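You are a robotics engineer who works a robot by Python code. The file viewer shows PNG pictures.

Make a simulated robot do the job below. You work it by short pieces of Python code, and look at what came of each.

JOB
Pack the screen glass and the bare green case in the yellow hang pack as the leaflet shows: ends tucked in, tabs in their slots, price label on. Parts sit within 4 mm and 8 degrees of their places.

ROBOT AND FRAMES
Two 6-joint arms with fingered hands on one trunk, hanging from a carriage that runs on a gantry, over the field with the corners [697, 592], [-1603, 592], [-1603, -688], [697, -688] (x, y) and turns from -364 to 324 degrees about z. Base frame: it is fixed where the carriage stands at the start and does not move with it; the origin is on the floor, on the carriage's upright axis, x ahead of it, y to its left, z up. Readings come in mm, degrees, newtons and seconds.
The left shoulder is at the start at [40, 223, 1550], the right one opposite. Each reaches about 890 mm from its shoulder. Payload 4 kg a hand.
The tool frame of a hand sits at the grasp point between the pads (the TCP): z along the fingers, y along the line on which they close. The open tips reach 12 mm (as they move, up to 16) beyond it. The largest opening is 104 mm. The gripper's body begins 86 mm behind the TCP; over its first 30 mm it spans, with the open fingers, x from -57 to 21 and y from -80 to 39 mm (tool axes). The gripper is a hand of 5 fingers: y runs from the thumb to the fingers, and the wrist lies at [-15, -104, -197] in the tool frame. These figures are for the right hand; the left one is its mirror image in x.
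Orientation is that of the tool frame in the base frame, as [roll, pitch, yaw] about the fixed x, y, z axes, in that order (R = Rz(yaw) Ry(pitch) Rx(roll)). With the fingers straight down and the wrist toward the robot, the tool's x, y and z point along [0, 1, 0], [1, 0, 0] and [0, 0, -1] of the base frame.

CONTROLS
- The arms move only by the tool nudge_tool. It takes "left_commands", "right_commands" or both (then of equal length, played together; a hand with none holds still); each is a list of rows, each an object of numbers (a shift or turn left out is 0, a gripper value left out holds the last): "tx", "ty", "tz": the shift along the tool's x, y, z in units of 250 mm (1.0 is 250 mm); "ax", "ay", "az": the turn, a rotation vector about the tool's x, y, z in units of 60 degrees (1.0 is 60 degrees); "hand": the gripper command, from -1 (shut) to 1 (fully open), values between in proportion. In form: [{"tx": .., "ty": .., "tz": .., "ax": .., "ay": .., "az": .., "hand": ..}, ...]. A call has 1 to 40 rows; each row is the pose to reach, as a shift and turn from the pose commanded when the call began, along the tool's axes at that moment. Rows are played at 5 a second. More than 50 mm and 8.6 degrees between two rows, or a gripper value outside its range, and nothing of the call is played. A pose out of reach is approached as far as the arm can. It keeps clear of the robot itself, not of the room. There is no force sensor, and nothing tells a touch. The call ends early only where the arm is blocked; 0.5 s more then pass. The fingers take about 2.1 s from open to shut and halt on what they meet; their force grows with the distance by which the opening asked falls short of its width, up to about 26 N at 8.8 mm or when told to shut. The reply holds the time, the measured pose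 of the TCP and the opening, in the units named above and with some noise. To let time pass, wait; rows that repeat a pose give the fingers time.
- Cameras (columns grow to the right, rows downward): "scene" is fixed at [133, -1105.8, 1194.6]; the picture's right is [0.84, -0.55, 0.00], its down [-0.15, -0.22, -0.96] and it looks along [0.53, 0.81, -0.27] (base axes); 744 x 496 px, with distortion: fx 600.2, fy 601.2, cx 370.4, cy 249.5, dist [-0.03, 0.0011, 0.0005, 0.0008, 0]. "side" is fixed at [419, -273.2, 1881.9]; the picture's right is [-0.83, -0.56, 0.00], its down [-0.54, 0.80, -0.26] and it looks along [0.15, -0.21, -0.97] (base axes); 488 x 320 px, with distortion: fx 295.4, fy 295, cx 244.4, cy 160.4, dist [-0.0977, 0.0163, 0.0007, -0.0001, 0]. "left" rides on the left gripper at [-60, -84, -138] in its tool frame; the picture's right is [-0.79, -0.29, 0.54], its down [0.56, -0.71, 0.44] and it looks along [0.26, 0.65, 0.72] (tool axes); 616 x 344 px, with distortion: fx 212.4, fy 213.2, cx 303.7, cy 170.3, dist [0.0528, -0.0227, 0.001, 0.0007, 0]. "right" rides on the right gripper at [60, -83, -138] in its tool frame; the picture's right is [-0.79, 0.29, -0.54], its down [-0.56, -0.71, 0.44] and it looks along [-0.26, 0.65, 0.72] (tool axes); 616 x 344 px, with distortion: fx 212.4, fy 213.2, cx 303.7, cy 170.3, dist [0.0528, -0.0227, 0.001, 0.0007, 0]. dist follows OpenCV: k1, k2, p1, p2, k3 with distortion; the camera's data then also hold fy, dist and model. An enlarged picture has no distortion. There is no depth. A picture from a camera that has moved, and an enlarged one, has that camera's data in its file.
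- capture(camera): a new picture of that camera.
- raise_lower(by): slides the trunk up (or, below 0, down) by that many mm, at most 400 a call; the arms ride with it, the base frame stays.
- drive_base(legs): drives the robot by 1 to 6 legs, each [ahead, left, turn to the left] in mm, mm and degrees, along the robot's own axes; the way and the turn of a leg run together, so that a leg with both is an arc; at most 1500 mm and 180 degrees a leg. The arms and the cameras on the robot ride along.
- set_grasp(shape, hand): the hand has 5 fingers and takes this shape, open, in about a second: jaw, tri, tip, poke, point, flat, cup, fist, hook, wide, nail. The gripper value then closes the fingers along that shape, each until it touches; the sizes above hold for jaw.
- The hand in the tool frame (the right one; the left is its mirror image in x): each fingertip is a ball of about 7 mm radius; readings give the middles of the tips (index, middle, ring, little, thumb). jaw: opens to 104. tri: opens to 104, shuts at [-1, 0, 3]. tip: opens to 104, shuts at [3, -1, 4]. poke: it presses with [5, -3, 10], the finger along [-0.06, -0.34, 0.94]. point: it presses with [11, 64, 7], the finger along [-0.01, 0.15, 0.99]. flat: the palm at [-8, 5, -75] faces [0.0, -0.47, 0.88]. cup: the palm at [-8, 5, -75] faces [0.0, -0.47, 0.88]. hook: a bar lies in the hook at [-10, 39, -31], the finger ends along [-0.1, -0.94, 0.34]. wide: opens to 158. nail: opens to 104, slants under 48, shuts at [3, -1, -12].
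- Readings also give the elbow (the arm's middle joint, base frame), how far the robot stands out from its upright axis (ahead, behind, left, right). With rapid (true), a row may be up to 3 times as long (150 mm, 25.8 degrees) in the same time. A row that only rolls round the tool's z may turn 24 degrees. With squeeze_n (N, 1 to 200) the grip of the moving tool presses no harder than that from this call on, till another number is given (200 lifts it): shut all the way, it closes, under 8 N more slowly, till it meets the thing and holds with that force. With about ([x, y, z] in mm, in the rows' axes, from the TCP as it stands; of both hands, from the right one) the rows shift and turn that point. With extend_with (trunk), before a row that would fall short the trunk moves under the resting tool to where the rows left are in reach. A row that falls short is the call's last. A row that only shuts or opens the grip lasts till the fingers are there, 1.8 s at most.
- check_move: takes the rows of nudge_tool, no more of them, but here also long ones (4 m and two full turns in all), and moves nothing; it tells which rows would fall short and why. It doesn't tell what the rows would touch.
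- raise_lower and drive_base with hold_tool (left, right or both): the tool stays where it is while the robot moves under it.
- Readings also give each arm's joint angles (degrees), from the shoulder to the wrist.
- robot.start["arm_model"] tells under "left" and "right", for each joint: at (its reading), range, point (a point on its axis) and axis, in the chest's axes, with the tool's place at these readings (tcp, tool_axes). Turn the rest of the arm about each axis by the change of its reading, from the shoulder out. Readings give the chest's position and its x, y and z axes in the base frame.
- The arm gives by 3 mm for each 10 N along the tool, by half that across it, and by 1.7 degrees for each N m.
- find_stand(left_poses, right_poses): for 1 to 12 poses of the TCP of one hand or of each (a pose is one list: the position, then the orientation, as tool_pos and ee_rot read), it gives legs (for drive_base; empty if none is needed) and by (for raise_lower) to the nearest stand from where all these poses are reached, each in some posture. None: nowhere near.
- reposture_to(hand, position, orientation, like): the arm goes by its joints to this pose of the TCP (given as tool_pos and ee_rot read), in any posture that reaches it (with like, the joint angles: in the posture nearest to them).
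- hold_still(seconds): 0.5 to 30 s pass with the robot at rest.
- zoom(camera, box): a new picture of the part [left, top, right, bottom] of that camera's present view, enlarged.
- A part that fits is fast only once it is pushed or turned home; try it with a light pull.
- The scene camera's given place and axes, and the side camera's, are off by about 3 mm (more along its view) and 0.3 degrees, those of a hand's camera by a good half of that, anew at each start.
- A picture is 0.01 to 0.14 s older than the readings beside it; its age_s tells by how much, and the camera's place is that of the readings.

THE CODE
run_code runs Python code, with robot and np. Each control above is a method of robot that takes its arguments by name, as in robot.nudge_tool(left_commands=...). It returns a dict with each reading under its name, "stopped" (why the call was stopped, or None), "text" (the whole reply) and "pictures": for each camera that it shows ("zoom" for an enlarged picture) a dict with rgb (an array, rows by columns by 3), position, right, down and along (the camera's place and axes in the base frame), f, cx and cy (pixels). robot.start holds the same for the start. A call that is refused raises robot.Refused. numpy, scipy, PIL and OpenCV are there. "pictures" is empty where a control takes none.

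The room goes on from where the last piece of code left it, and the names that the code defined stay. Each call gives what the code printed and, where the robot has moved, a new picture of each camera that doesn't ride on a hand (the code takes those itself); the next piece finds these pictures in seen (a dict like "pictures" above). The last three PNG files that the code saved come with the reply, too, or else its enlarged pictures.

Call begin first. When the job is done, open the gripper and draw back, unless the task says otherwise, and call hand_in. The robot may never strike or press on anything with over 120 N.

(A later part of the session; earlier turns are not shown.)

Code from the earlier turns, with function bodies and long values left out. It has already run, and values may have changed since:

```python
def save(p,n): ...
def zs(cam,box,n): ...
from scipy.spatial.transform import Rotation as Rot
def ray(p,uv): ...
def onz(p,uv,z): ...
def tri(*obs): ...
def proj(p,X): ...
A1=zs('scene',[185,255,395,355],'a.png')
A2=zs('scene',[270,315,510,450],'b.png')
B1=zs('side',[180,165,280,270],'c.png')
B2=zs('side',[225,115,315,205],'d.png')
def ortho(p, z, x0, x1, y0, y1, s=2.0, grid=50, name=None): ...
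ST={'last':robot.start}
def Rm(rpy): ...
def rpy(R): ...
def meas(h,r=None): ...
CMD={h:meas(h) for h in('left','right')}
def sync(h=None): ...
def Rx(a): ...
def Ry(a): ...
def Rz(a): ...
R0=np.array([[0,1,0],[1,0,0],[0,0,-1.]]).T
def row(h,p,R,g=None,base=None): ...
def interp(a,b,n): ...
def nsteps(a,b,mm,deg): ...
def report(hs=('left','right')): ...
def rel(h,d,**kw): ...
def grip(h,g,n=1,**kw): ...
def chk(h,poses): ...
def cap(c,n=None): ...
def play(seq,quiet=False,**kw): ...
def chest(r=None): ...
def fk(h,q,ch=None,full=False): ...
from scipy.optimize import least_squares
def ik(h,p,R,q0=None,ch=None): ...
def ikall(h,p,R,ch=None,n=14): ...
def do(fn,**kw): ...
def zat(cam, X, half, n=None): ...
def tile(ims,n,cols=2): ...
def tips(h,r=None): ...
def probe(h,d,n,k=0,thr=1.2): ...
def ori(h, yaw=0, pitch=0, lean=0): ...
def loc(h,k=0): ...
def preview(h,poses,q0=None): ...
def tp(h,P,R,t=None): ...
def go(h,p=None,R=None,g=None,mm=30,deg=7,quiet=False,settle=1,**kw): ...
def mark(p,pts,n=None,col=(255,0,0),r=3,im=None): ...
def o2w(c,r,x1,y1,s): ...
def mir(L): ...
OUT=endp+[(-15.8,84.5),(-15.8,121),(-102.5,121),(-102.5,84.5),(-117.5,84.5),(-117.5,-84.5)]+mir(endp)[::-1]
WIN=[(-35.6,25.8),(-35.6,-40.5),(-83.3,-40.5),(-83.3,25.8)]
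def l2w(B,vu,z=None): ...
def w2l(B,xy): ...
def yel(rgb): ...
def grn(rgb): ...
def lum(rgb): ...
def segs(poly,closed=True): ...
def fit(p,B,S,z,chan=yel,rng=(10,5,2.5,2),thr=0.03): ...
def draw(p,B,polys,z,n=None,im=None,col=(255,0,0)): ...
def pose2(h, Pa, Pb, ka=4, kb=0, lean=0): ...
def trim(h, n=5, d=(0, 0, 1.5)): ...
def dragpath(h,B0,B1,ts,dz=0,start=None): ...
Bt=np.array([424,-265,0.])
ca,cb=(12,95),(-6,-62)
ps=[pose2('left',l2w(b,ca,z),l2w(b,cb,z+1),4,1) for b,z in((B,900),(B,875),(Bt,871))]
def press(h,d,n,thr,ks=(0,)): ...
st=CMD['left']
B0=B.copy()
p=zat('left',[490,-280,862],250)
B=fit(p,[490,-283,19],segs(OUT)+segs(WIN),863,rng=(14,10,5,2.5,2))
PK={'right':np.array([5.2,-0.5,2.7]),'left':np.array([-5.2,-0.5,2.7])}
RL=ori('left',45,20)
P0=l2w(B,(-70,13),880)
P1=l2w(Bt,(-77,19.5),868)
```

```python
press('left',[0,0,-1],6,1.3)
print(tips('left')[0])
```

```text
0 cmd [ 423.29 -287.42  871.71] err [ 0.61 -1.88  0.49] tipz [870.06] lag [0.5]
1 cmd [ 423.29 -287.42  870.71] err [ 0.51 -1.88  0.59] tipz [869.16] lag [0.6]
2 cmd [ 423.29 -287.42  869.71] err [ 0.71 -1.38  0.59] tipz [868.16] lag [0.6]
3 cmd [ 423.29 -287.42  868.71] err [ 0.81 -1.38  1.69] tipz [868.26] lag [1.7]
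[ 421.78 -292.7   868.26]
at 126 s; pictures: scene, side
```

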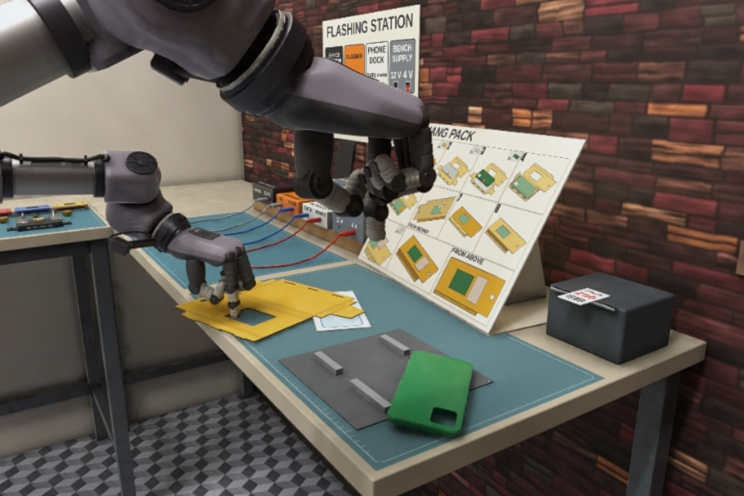

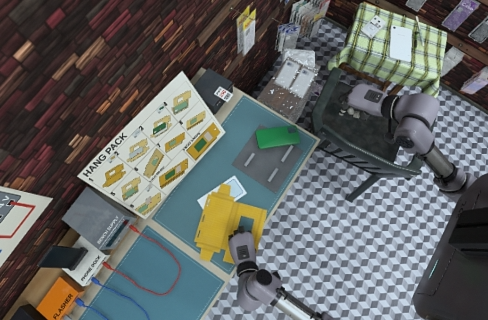

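```python
rel('left',[0,0,0.8],quiet=True)
rel('left',[-40,26,0],mm=4)
zs('scene',[145,245,385,365],'a.png')
```

```text
left pos [ 383.9 -262.9  867.8] rpy [159.9   0.1  45.1] err [ 0.61 -1.48 -1.71] [-0.14 -0.    0.1 ] w 0.0 q [-21.  13.   0. 103.  64. -46. -66.]
at 130 s; pictures: scene, side, a.png
```

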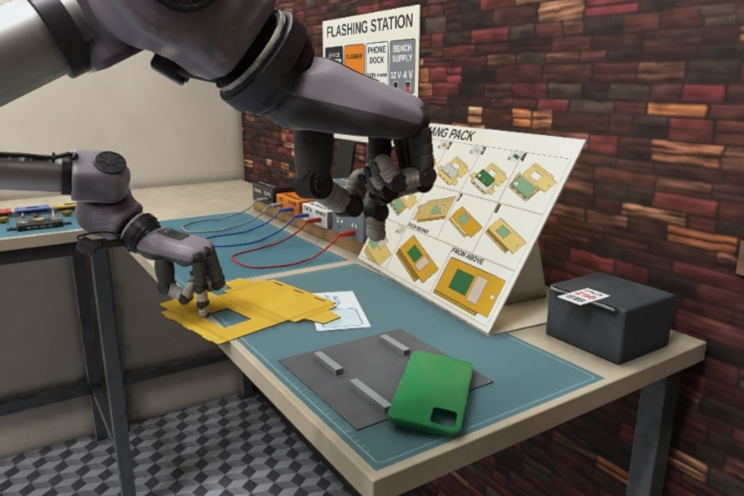

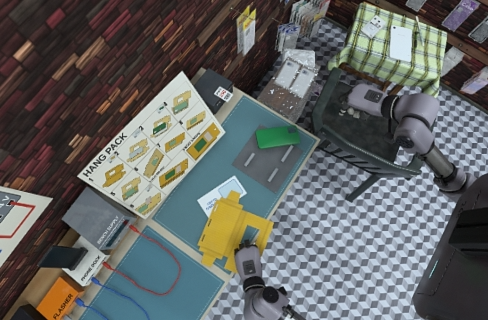

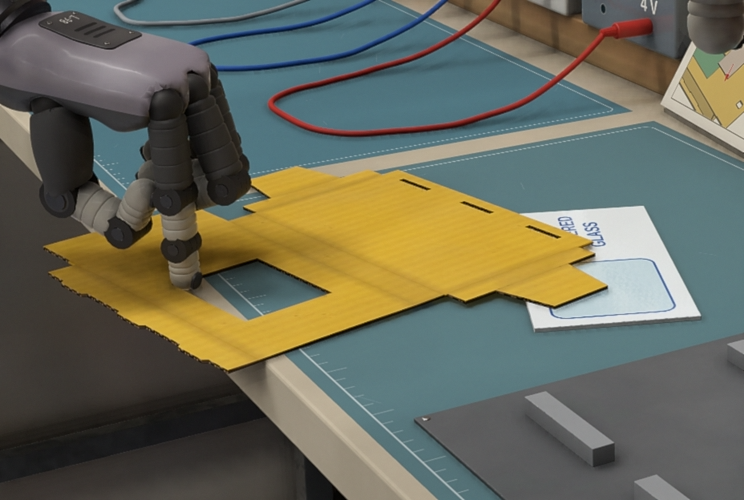

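```python
B00=np.array([519.03,-285.9,23.25])
# scene camera: known points -> small correction
known=[(A1,(344,368),np.r_[l2w(B00,(-117.5,-84.5)),860.5]),(A1,(25,257),np.r_[l2w(B00,(-102.5,121)),862]),(A1,(166,201),np.r_[l2w(B00,(-15.8,121)),862]),(A1,(211,172),np.r_[l2w(B00,(26.4,134.4)),862]),
 (A1,(668,323),[575.3,-436.6,862.4]),(A2,(402,83),[602.7,-462.9,862]),(A2,(26,181),[413.5,-462.9,862]),(A2,(272,396),[413.5,-651.8,862]),(A2,(693,247),[602.7,-651.8,862])]
known2=[(B1,(335,111),np.r_[l2w(B00,(-117.5,-84.5)),863]),(B1,(291,289),np.r_[l2w(B00,(-102.5,121)),862]),(B1,(214,274),np.r_[l2w(B00,(-15.8,121)),862]),(B1,(172,279),np.r_[l2w(B00,(26.4,134.4)),862]),
 (B1,(254,29),[575.3,-436.6,862.4]),(B2,(106,175),[602.7,-462.9,862]),(B2,(264,280),[413.5,-462.9,862]),(B2,(364,128),[413.5,-651.8,862]),(B2,(208,33),[602.7,-651.8,862])]
def corr(p,x):
    q=dict(p); M=Rot.from_rotvec(np.radians(x[3:])).as_matrix()
    q['position']=np.array(p['position'])+x[:3]
    for k in('right','down','along'): q[k]=M@np.array(p[k])
    return q
CAL={}
for nm,kn in (('scene',known),('side',known2)):
    def f(x):
        r=[]
        for p,uv,X in kn:
            o,d=ray(corr(p,x),uv); w=np.array(X)-o; r+=list(w-d*(w@d))
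        return np.r_[np.array(r)/0.8,x[:3]/3,x[3:]/0.3]
    s=least_squares(f,np.zeros(6)); CAL[nm]=s.x; print(nm,s.x,np.abs(s.fun[:-6]*0.8).max())
_zat=zat
def zat(cam,X,half,n=None):
    q=_zat(cam,X,half,n); return corr(q,CAL[cam]) if cam in CAL else q
p=zat('side',[470,-280,862],240)
B=fit(p,[455,-268,12],segs(OUT)+segs(WIN),862.5,rng=(14,10,5,2.5,2)); draw(p,B,[OUT,WIN],862.5,'a.png')
```

```text
scene [ 0.2  -2.19  2.34  0.02 -0.19  0.09] 2.91281372454074
side [-0.66  0.49  7.57 -0.02 -0.01 -0.24] 2.3301218624319233
fit [ 462.89 -268.69   12.06] n 388 of 456 med 0.39
at 130 s; pictures: a.png
```

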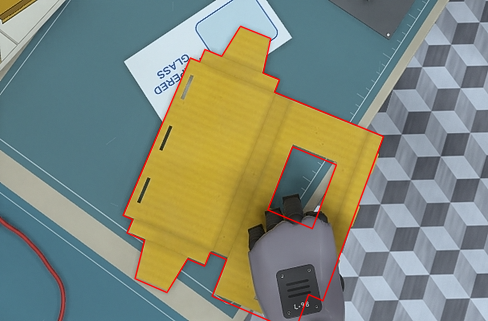

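```python
rel('left',[-9,6,0],mm=4,quiet=True)
rel('left',[-4,3,-5],mm=3,quiet=True)
rel('left',[-17,12,0],mm=4)
p=zat('side',[450,-280,862],240)
B=fit(p,[432,-260,4],segs(OUT)+segs(WIN),862.5,rng=(14,10,5,2.5,2)); draw(p,B,[OUT,WIN],862.5,'b.png')
zs('scene',[125,245,385,375],'a.png')
```

```text
left pos [ 353.5 -241.   863.9] rpy [159.9   0.1  45.1] err [ 0.21 -0.58 -0.61] [-0.14 -0.    0.1 ] w 0.0 q [-25.  18.   0. 104.  70. -43. -70.]
fit [ 428.37 -255.01    4.97] n 372 of 456 med 0.39
at 134 s; pictures: scene, side, b.png, a.png
```

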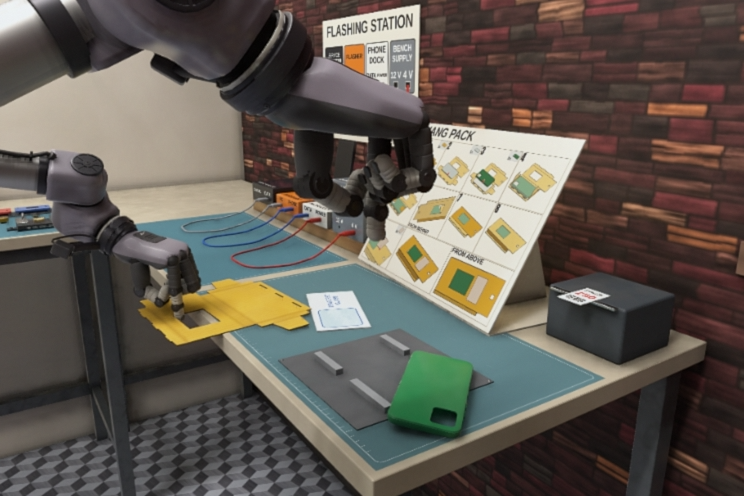

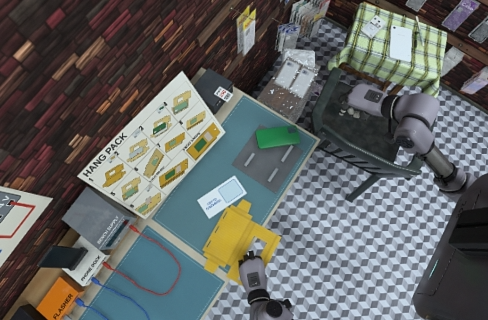

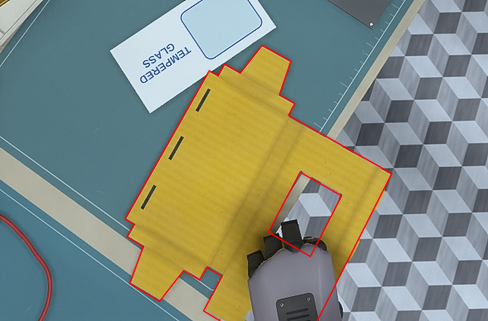

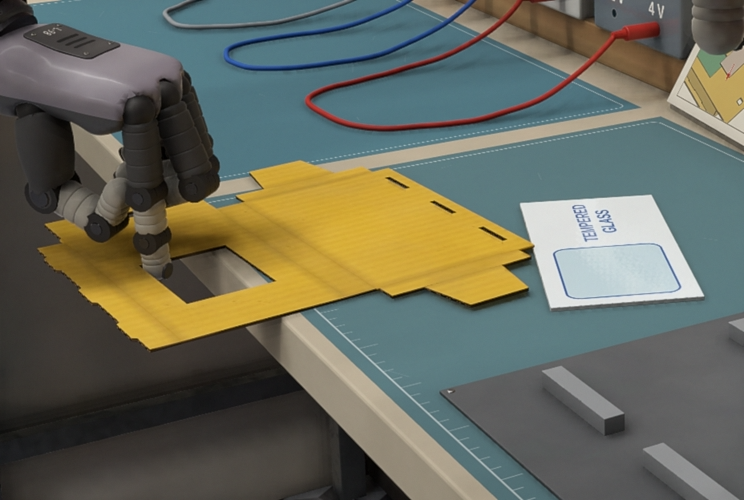

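```python
rel('left',[7,-8,1],mm=3,quiet=True)
rel('left',[0,0,30],mm=10,quiet=True)
go('left',[480,-130,1040],ori('left',35,0))
p=zat('left',[480,-300,862],270)
B=fit(p,B,segs(OUT)+segs(WIN),862,rng=(5,2.5,2)); draw(p,B,[OUT,WIN],862,'b.png')
p=zat('left',[565,-350,862],120)
ortho(p,862.4,470,660,-460,-240,s=4,name='a.png')
```

```text
left pos [ 478.  -130.2 1039.5] rpy [179.6   0.2  55.2] err [-2.  -0.2 -0.5] [-0.39 -0.21  0.2 ] w 0.0 q [ -3.  33.   0. 116.  48. -73. -19.]
fit [ 427.78 -256.19    4.71] n 286 of 456 med 0.44
at 138 s; pictures: scene, side, b.png, a.png
```

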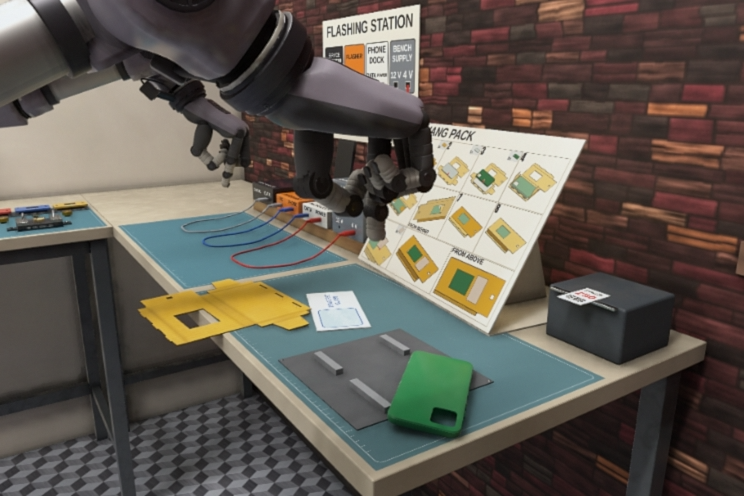

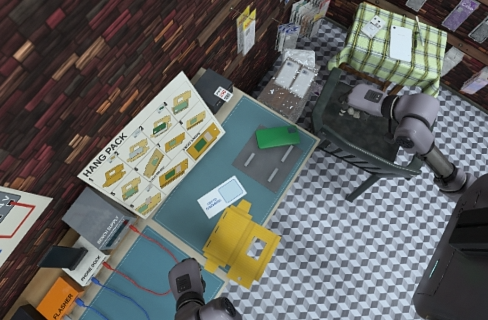

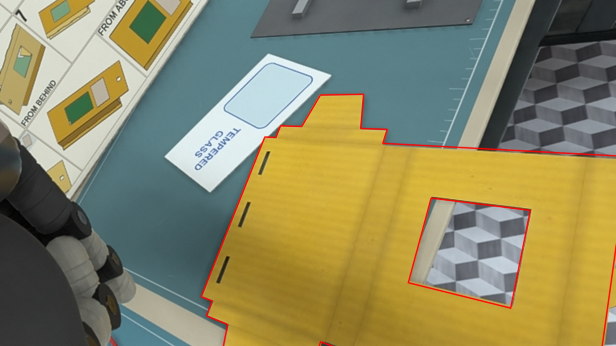

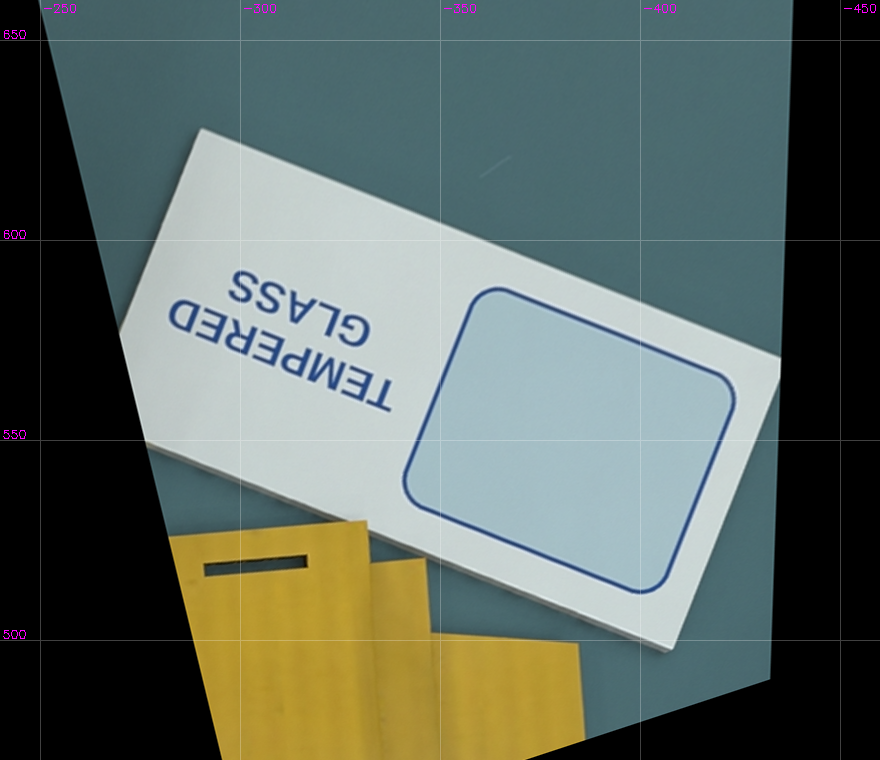

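```python
GL=[(39,78.5),(39,-78.5),(-39,-78.5),(-39,78.5)]
G=fit(p,[563,-349,-21.5],segs(GL),862.4,chan=lum,rng=(4,2,2))
RL=ori('left',25,20)
P0=l2w(G,(-50,62)); print(P0,w2l(B,P0))
preview('left',[tp('left',np.r_[P0,870],RL,PK['left'])])
go('left',*tp('left',np.r_[P0,900],RL,PK['left']))
go('left',*tp('left',np.r_[P0,873],RL,PK['left']),mm=10)
print(loc('left'),tips('left')[0])
press('left',[0,0,-1],7,1.3)
zat('scene',np.r_[P0,865],70,'c.png')
```

```text
fit [ 562.78 -349.26  -21.6 ] n 164 of 182 med 0.02
[ 539.12 -273.21] [109.57 -26.1 ]
  -> [ -1.   1.   0.  86.  38. -36. -46.] err 0.0 minq2 1
left pos [ 542.9 -267.   902.3] rpy [159.6   0.5  65. ] err [ 1.99  1.3  -0.41] [-0.62 -0.15  0.  ] w 0.0 q [ -2.   1.   0.  92.  35. -40. -41.]
left pos [ 542.  -268.3  877.1] rpy [159.6   0.5  65. ] err [1.09 0.   1.39] [-0.62 -0.15  0.  ] w 0.0 q [ -1.   1.   0.  86.  38. -37. -45.]
[-4.6 -1.1  3. ] [ 540.06 -272.5   873.94]
0 cmd [ 540.91 -268.3   874.71] err [ 1.19 -0.8   1.99] tipz [873.54] lag [2.03]
at 142 s; pictures: scene, side, c.png
```

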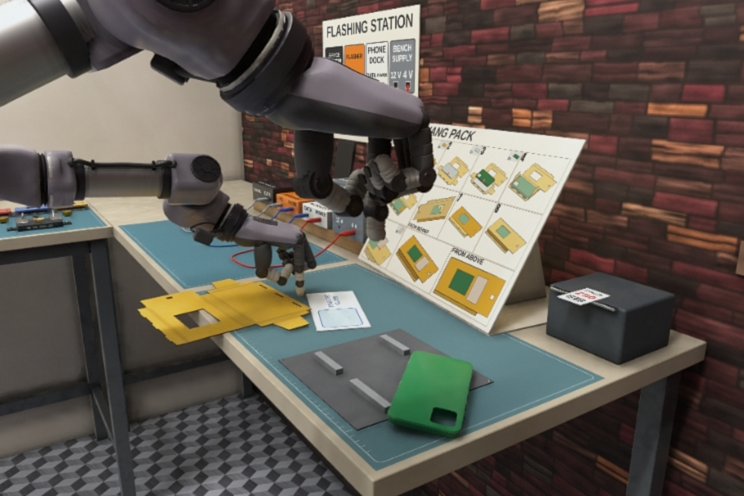

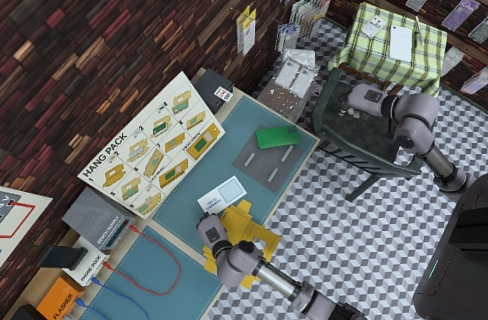

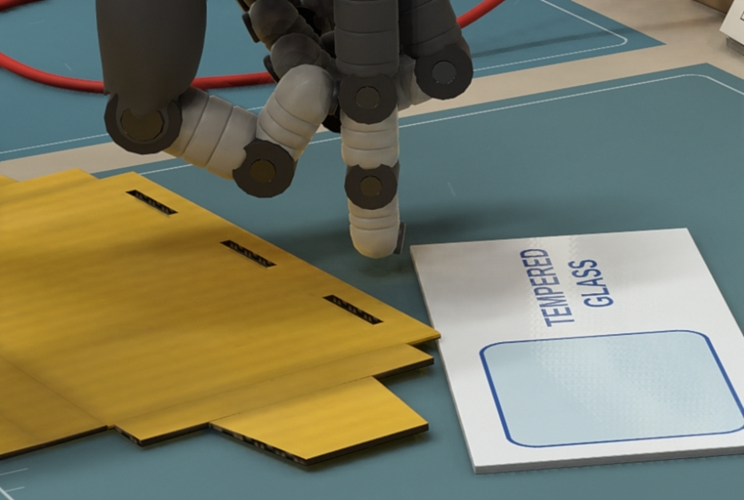

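```python
rel('left',[0,0,-3],quiet=True)
press('left',[0,0,-1],4,9)
rel('left',[0,0,0.5],quiet=True)
d=np.array([np.cos(np.radians(-22)),np.sin(np.radians(-22)),0])
rel('left',d*30,mm=4)
zat('scene',np.r_[P0+[20,-50],865],110,'c.png')
```

```text
0 cmd [ 540.91 -268.3   870.71] err [ 1.69 -0.3   1.09] tipz [868.64] lag [1.13]
1 cmd [ 540.91 -268.3   869.71] err [ 0.79 -1.3  -0.11] tipz [866.44] lag [-0.07]
2 cmd [ 540.91 -268.3   868.71] err [ 1.59 -0.5   0.99] tipz [866.54] lag [1.03]
3 cmd [ 540.91 -268.3   867.71] err [ 2.59 -0.6   1.39] tipz [865.94] lag [1.43]
left pos [ 568.9 -280.   868.8] rpy [159.6   0.5  65. ] err [ 0.18 -0.46  0.59] [-0.62 -0.15  0.  ] w 0.0 q [  4.  -0.   0.  79.  38. -35. -47.]
at 148 s; pictures: scene, side, c.png
```

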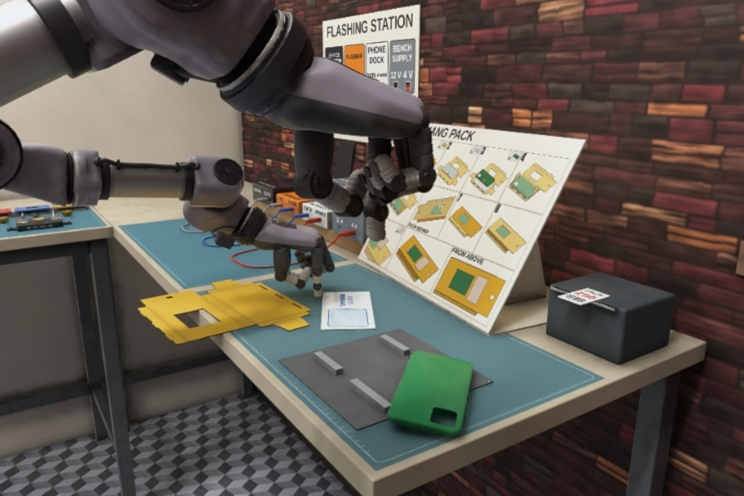

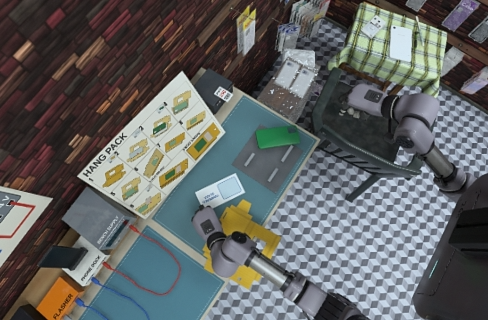

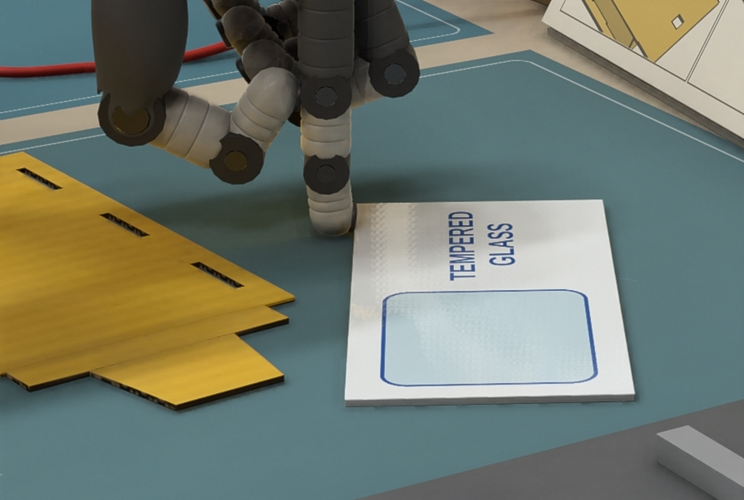

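```python
rel('left',-d*5+[0,0,20],mm=10,quiet=True)
p=zat('side',[570,-350,862],150)
G=fit(p,[577,-355,-32],segs(GL),862.4,chan=lum,rng=(8,4,2,2)); draw(p,G,[GL],862.4,'b.png')
RL=ori('left',50,20)
P0=l2w(G,(-52,-66)); print(P0,w2l(B,P0))
if preview('left',[tp('left',np.r_[P0,890],RL,PK['left']),tp('left',np.r_[P0+[70,0],866],RL,PK['left'])]):
    go('left',*tp('left',np.r_[P0,890],RL,PK['left']))
    go('left',*tp('left',np.r_[P0,870],RL,PK['left']),mm=10)
    press('left',[0,0,-1],4,9)
    zat('scene',np.r_[P0,865],70,'c.png')
```

```text
fit [ 578.26 -357.4   -29.76] n 164 of 182 med 0.18
[ 500.35 -388.88] [  61.43 -138.21]
  -> [ -0.  -7.   0.  90.  43. -57. -66.] err 0.0 minq2 -7
  -> [ 14.  -5.   0.  69.  48. -51. -71.] err 0.0 minq2 -7
left pos [ 505.9 -386.4  893.9] rpy [159.6  -0.1  40.5] err [ 1.85 -1.21  1.19] [-0.24 -0.33  0.5 ] w 0.0 q [ -0.  -7.   0.  90.  43. -57. -66.]
left pos [ 505.5 -385.   872.4] rpy [159.6   0.   40.4] err [ 1.45  0.19 -0.31] [-0.31 -0.26  0.4 ] w 0.0 q [  1.  -6.   0.  85.  45. -54. -68.]
0 cmd [ 504.05 -385.19  871.71] err [ 1.65 -1.61  2.19] tipz [871.44] lag [2.2]
1 cmd [ 504.05 -385.19  870.71] err [ 1.15 -1.81  0.99] tipz [869.24] lag [1.]
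2 cmd [ 504.05 -385.19  869.71] err [ 0.95 -1.61  0.89] tipz [868.14] lag [0.9]
3 cmd [ 504.05 -385.19  868.71] err [ 1.65 -0.61  1.29] tipz [867.54] lag [1.3]
at 153 s; pictures: scene, side, b.png, c.png
```

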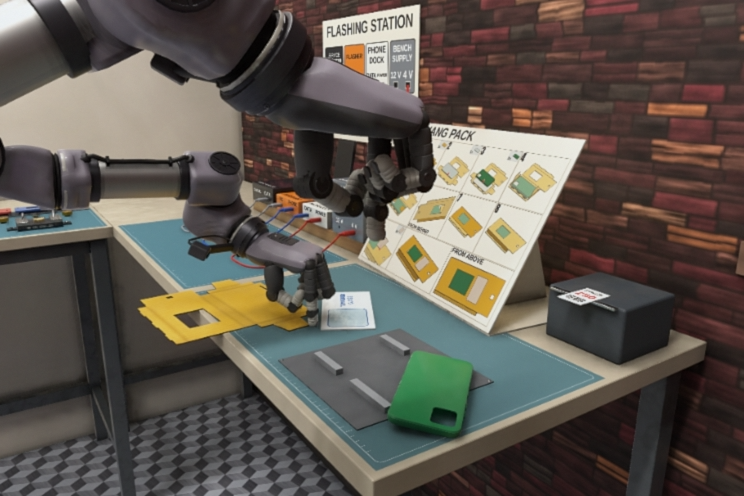

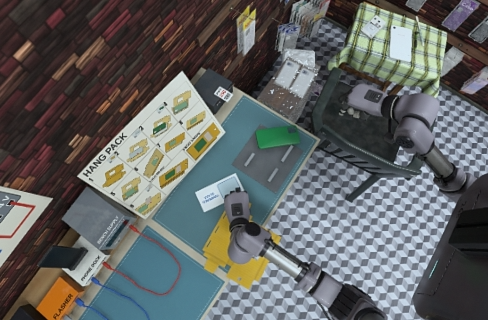

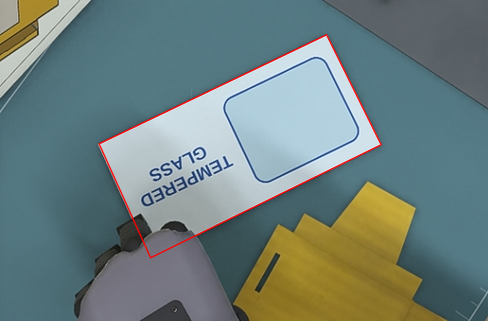

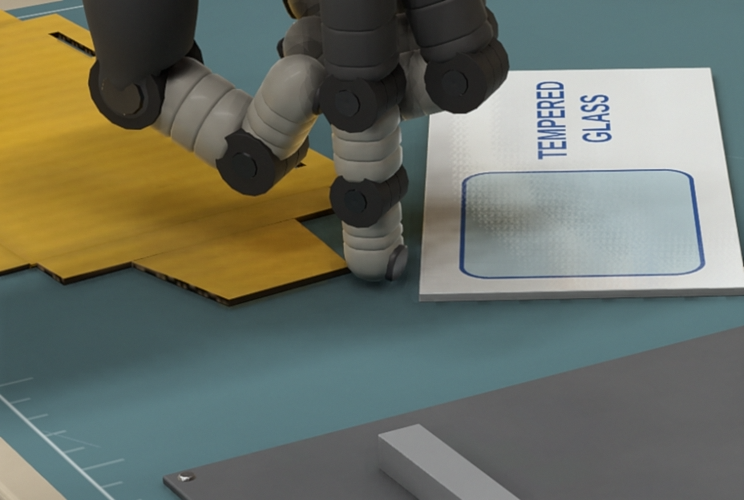

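```python
rel('left',[12,-6,-0.3],mm=3,quiet=True)
rel('left',[28,-8,0],mm=4,quiet=True)
rel('left',[26,-1,0],mm=4)
rel('left',[-5,0,20],mm=10,quiet=True)
go('left',[500,-150,1020],ori('left',30,0))
p=zat('left',[540,-320,862],260)
G=fit(p,[600,-352,-2],segs(GL),862.4,chan=lum,rng=(14,8,4,2,2)); im=draw(p,G,[GL],862.4)
B=fit(p,B,segs(OUT)+segs(WIN),862,rng=(5,2.5,2)); draw(p,B,[OUT,WIN],862,'b.png',im)
```

```text
left pos [ 570.7 -401.   869.6] rpy [159.6   0.   40.4] err [ 0.65 -0.81  1.19] [-0.31 -0.26  0.4 ] w 0.0 q [ 13.  -7.   0.  70.  46. -51. -70.]
left pos [ 499.8 -152.3 1020.1] rpy [179.6   0.1  59.9] err [-0.2 -2.3  0.1] [-0.29 -0.3  -0.1 ] w 0.0 q [  0.  23.   0. 112.  37. -76. -20.]
fit [ 600.85 -367.87   10.22] n 74 of 182 med 1.31
fit [ 427.29 -254.24    4.83] n 177 of 456 med 0.2
at 163 s; pictures: scene, side, b.png
```

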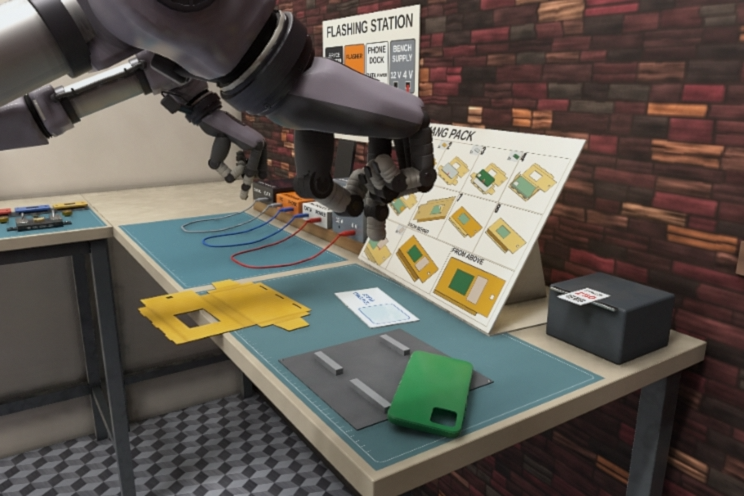

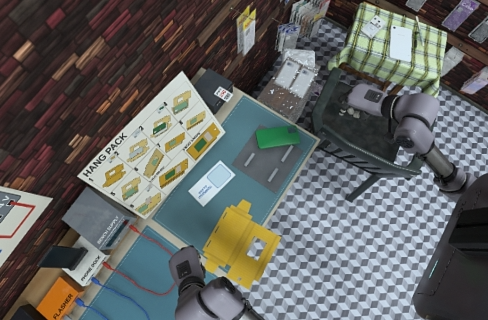

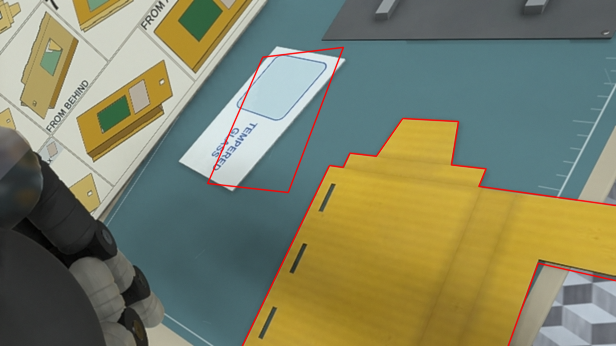

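```python
def init(p,pix,locs,z):
    Wd=np.array([onz(p,q,z)[:2] for q in pix]); f=lambda b:(l2w(b,locs)-Wd).ravel()
    s=least_squares(f,np.r_[Wd.mean(0),0.]); print('init',s.x,np.abs(s.fun).max()); return s.x
G=init(p,[(179,161),(277,47),(345,60),(232,190)],GL,862.4)
G=fit(p,G,segs(GL),862.4,chan=lum,rng=(3,2,2))
print(ST['last']['right_elbow'])
go('right',[380,-740,1120],ori('right',0,15),quiet=True)
do('drive_base',legs=[[20,-110,0]])
do('set_grasp',shape='tri',hand='left')
grip('left',0.62,quiet=True); print(ST['last']['left_grip_width'],ST['last']['left_fingertips'])
Rg=Rz(G[2])@R0
preview('left',[(np.r_[G[:2],900],Rg),(np.r_[G[:2],872],Rg),(l2w(B,(43.5,0),875),Rz(B[2])@R0)])
```

```text
init [ 620.03 -367.7   -10.76] 1.1429103022119875
fit [ 620.78 -368.15  -10.51] n 182 of 182 med 0.22
[-61.6, -698.5, 1146.9]
STOPPED None
right pos [ 381.  -739.1 1091. ] rpy [165.    0.2  90. ] err [  1.    0.9 -29. ] [-0.2 -0.  -0. ] w 0.0 q [-28.   2.   0. 144.   0. -64.   1.]
Traceback (most recent call last):
  File "code42", line 8, in <module>
    go('right',[380,-740,1120],ori('right',0,15),quiet=True)
    ~~^^^^^^^^^^^^^^^^^^^^^^^^^^^^^^^^^^^^^^^^^^^^^^^^^^^^^^
  File "code17", line 5, in go
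    return play({h:[(a,c,g) for a,c in s]},quiet=quiet,**kw)
  File "code8", line 15, in play
    raise RuntimeError('stopped')
RuntimeError: stopped
at 163 s; pictures: scene, side
```

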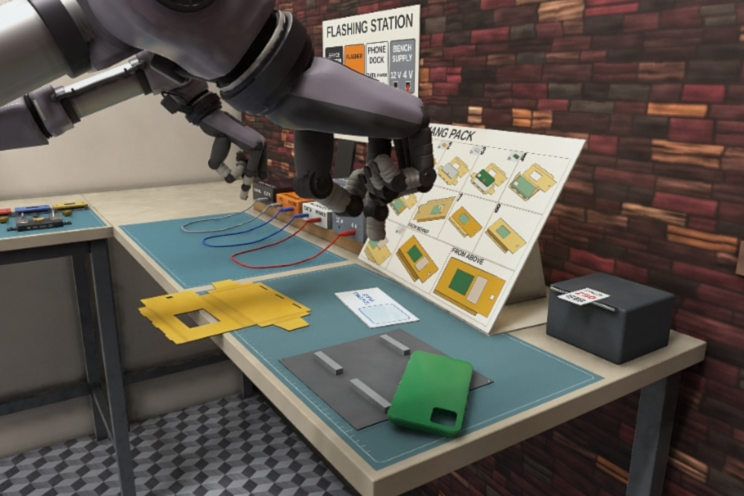

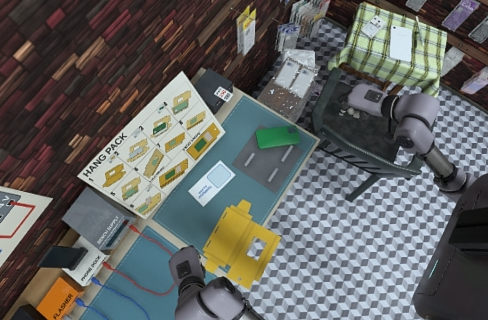

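```python
do('drive_base',legs=[[20,-110,0]])
do('set_grasp',shape='tri',hand='left')
grip('left',0.78,quiet=True); print(ST['last']['left_grip_width'],ST['last']['left_fingertips'])
Rg=Rz(G[2])@R0
if preview('left',[(np.r_[G[:2],920],Rg),(np.r_[G[:2],872],Rg),(l2w(B,(43.5,0),875),Rz(B[2])@R0)]):
    go('left',np.r_[G[:2],960],Rg)
    go('left',np.r_[G[:2],882],Rg,mm=15)
    print(tips('left')); print(w2l(G,tips('left')))
    zat('scene',np.r_[G[:2],880],90,'c.png'); p=zat('left',np.r_[G[:2],865],110); draw(p,G,[GL],862.4,'b.png')
```

```text
base [50.8, -578.3, -0.4] chest [50.0, -577.2, 1462.4]
96.3 [[-9.8, 50.8, 5.5], [10.8, 53.1, 3.8], [25.9, -7.0, -56.2], [42.5, -9.0, -63.2], [-0.1, -52.6, 3.6]]
  -> [ 15.  -5.   0.  78.   2. -56. -11.] err 0.0 minq2 -5
  -> [ 16.  -5.   0.  67.   2. -47. -12.] err 0.0 minq2 -5
  -> [-11.   8.   0.  96.   3. -49.   8.] err 0.0 minq2 -5
left pos [ 622.1 -367.7  958.3] rpy [-180.    -0.2   79.6] err [ 1.32  0.45 -1.7 ] [ 0.2  -0.04  0.11] w 94.7 q [ 15.  -6.   0.  84.   0. -63. -11.]
left pos [ 620.8 -368.3  882.4] rpy [-180.    -0.2   79.6] err [ 0.02 -0.15  0.4 ] [ 0.2  -0.04  0.11] w 94.7 q [ 16.  -5.   0.  69.   2. -49. -11.]
[[ 670.57 -387.39  879.07]
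 [ 675.14 -368.6   878.13]
 [ 618.71 -341.47  937.09]
 [ 619.1  -325.5   943.35]
 [ 567.55 -358.21  879.7 ]]
[[ 52.46  -9.84]
 [ 53.52   9.47]
 [ -6.91  25.85]
 [ -9.44  41.62]
 [-54.16   0.06]]
at 170 s; pictures: scene, side, c.png, b.png
```

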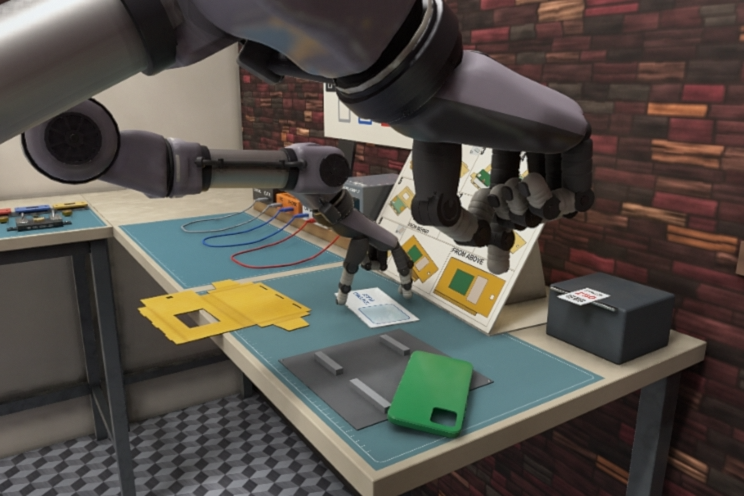

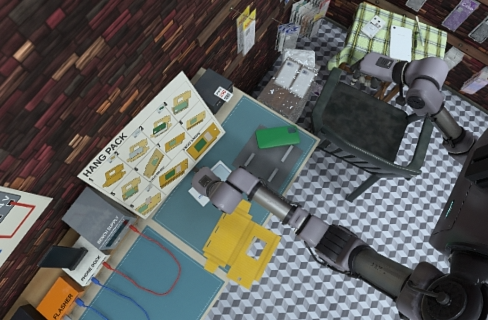

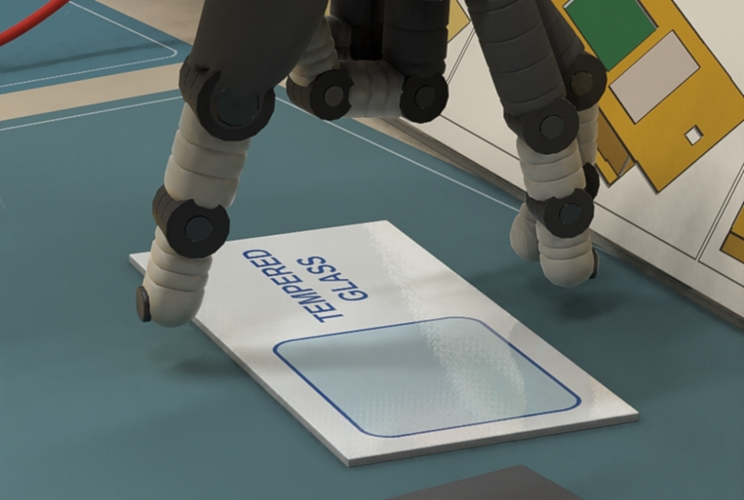

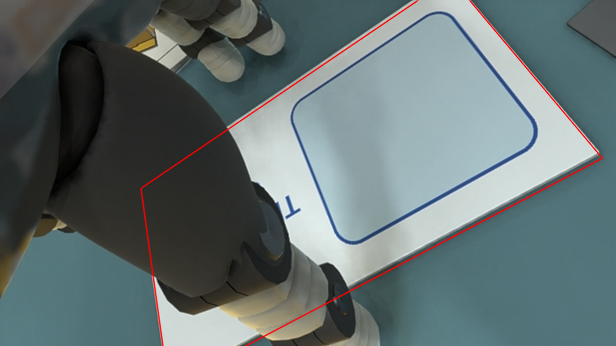

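```python
grip('left',0.66,quiet=True)
rel('left',[0,0,-7],mm=4,quiet=True)
press('left',[0,0,-1],6,1.0,ks=(4,0,1))
print(ST['last']['left_grip_width'],ST['last']['left_fingertips'])
a=zat('scene',np.r_[G[:2],872],75)['rgb']
grip('left',-1,squeeze_n=6)
print(ST['last']['left_grip_width'],ST['last']['left_fingertips'])
b=zat('scene',np.r_[G[:2],872],75)['rgb']
tile([a,b],'a.png')
```

```text
0 cmd [ 620.78 -368.15  874.  ] err [-0.28 -0.55 -0.6 ] tipz [870.5  869.57 869.63] lag [-0.6  -0.63 -0.57]
1 cmd [ 620.78 -368.15  873.  ] err [ 1.32 -1.05 -0.4 ] tipz [869.7  868.77 868.83] lag [-0.4  -0.43 -0.37]
2 cmd [ 620.78 -368.15  872.  ] err [ 1.62 -1.05  0.  ] tipz [869.01 868.25 868.32] lag [-0.09  0.05  0.12]
3 cmd [ 620.78 -368.15  871.  ] err [ 0.82 -0.45  0.9 ] tipz [868.73 868.29 868.43] lag [0.63 1.09 1.23]
4 cmd [ 620.78 -368.15  870.  ] err [ 1.02 -0.45  1.5 ] tipz [868.15 868.07 868.2 ] lag [1.05 1.87 2.  ]
84.5 [[-9.6, 50.0, 3.8], [9.6, 49.5, 3.8], [26.0, -7.5, -56.8], [41.9, -10.1, -62.3], [-0.5, -51.0, 2.9]]
left pos [ 622.1 -368.8  871.8] rpy [179.7  -0.4  79.7] err [ 1.32 -0.65  1.8 ] [ 0.34 -0.37  0.21] w 68.1 q [ 16.  -5.   0.  66.   2. -46. -11.]
68.1 [[-8.9, 39.4, 3.1], [9.2, 42.9, 3.0], [26.0, -7.5, -56.8], [41.9, -10.1, -62.3], [-0.1, -43.3, 2.9]]
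at 176 s; pictures: scene, side, a.png
```

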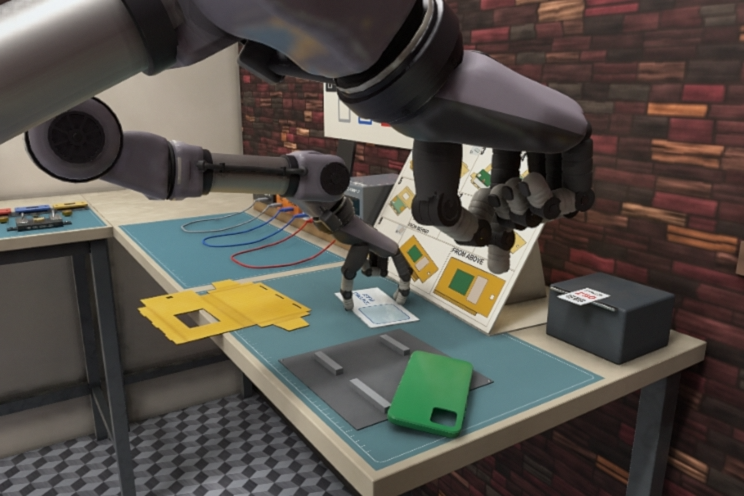

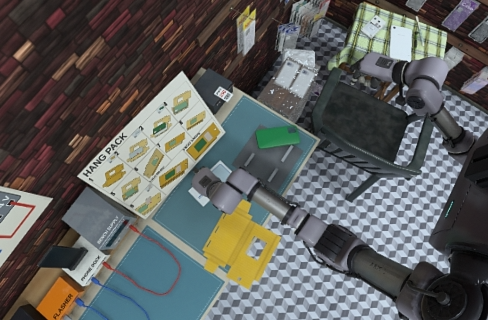

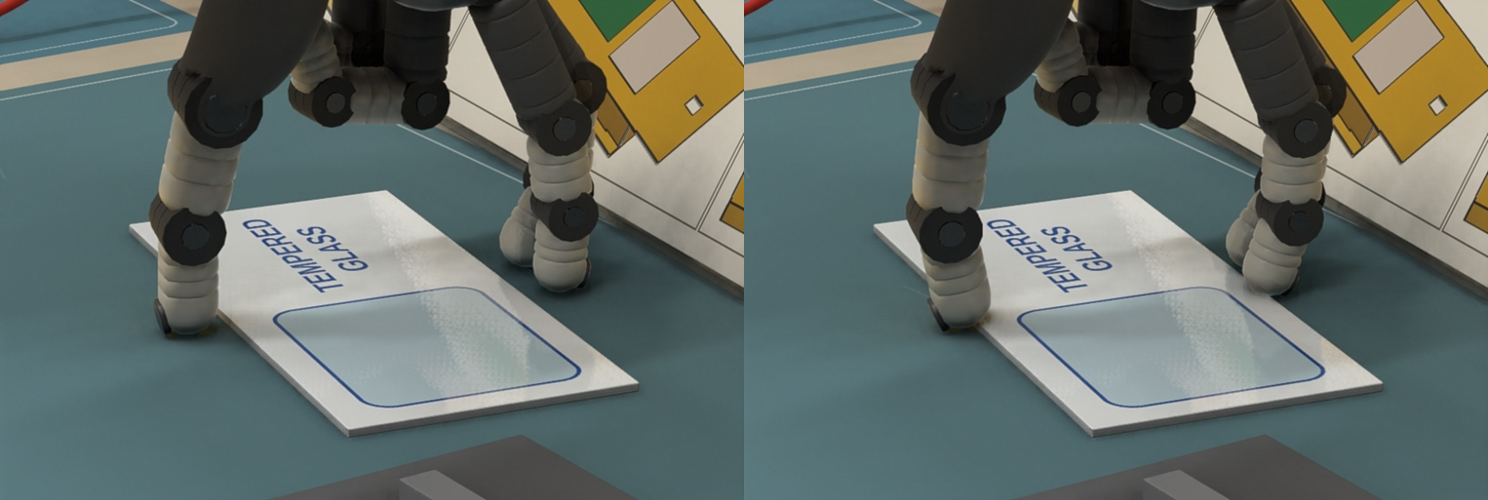

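```python
rel('left',[0,0,9],mm=2)
print(ST['last']['left_grip_width'],ST['last']['left_fingertips'])
zat('scene',np.r_[G[:2],872],75,'a.png')
```

```text
left pos [ 621.5 -368.   879.3] rpy [-180.    -0.4   79.5] err [0.72 0.15 0.3 ] [ 0.39 -0.07  0.01] w 57.3 q [ 16.  -5.   0.  68.   2. -48. -11.]
57.3 [[-8.7, 41.0, 4.0], [9.9, 20.2, 4.3], [26.0, -7.5, -56.8], [41.9, -10.1, -62.3], [-0.1, -43.3, 2.9]]
at 177 s; pictures: scene, side, a.png
```

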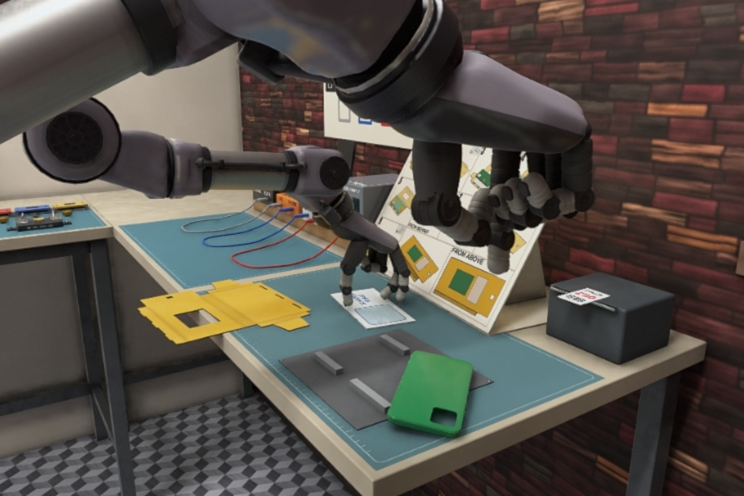

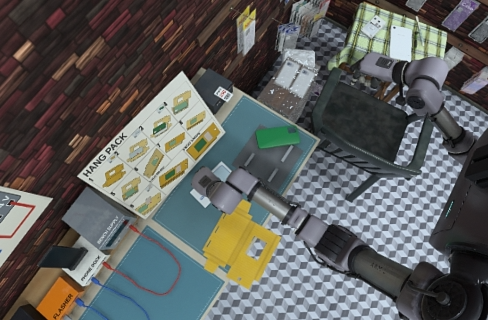

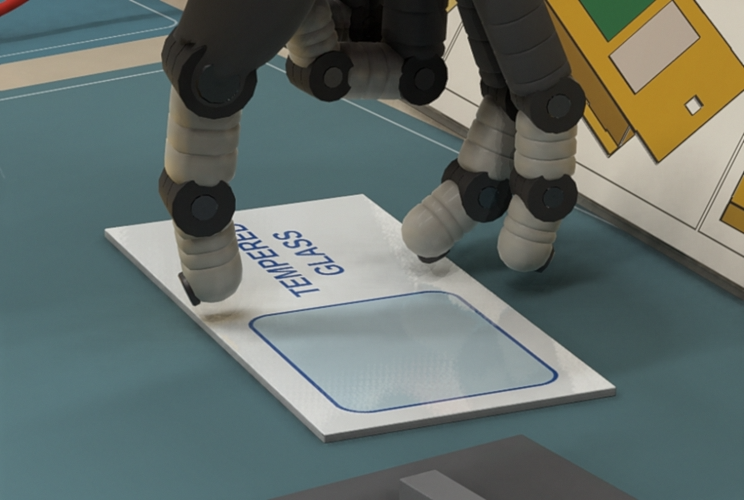

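```python
rel('left',[0,0,25],mm=10,quiet=True)
go('left',[480,-330,1060],ori('left',20,0),g=0.8,squeeze_n=200)
p=zat('left',[600,-370,862],130)
G=fit(p,[612,-368,-10.5],segs(GL),862.4,chan=lum,rng=(8,4,2,2)); draw(p,G,[GL],862.4,'b.png')
S=corr(robot.zoom(camera='side',box=[60,100,330,320])['pictures']['zoom'],CAL['side'])
ortho(S,861,300,800,-560,150,s=1.6,name='a.png')
p=zat('scene',[520,-50,862],200,'c.png')
```

```text
left pos [ 481.4 -330.6 1057.6] rpy [179.8   0.   69.9] err [ 1.4 -0.6 -2.4] [-0.07 -0.19 -0.1 ] w 93.8 q [ -3.   4.   0. 127.  15. -88. -14.]
fit [ 614.28 -368.84  -10.18] n 173 of 182 med 0.01
at 183 s; pictures: scene, side, b.png, a.png, c.png
```

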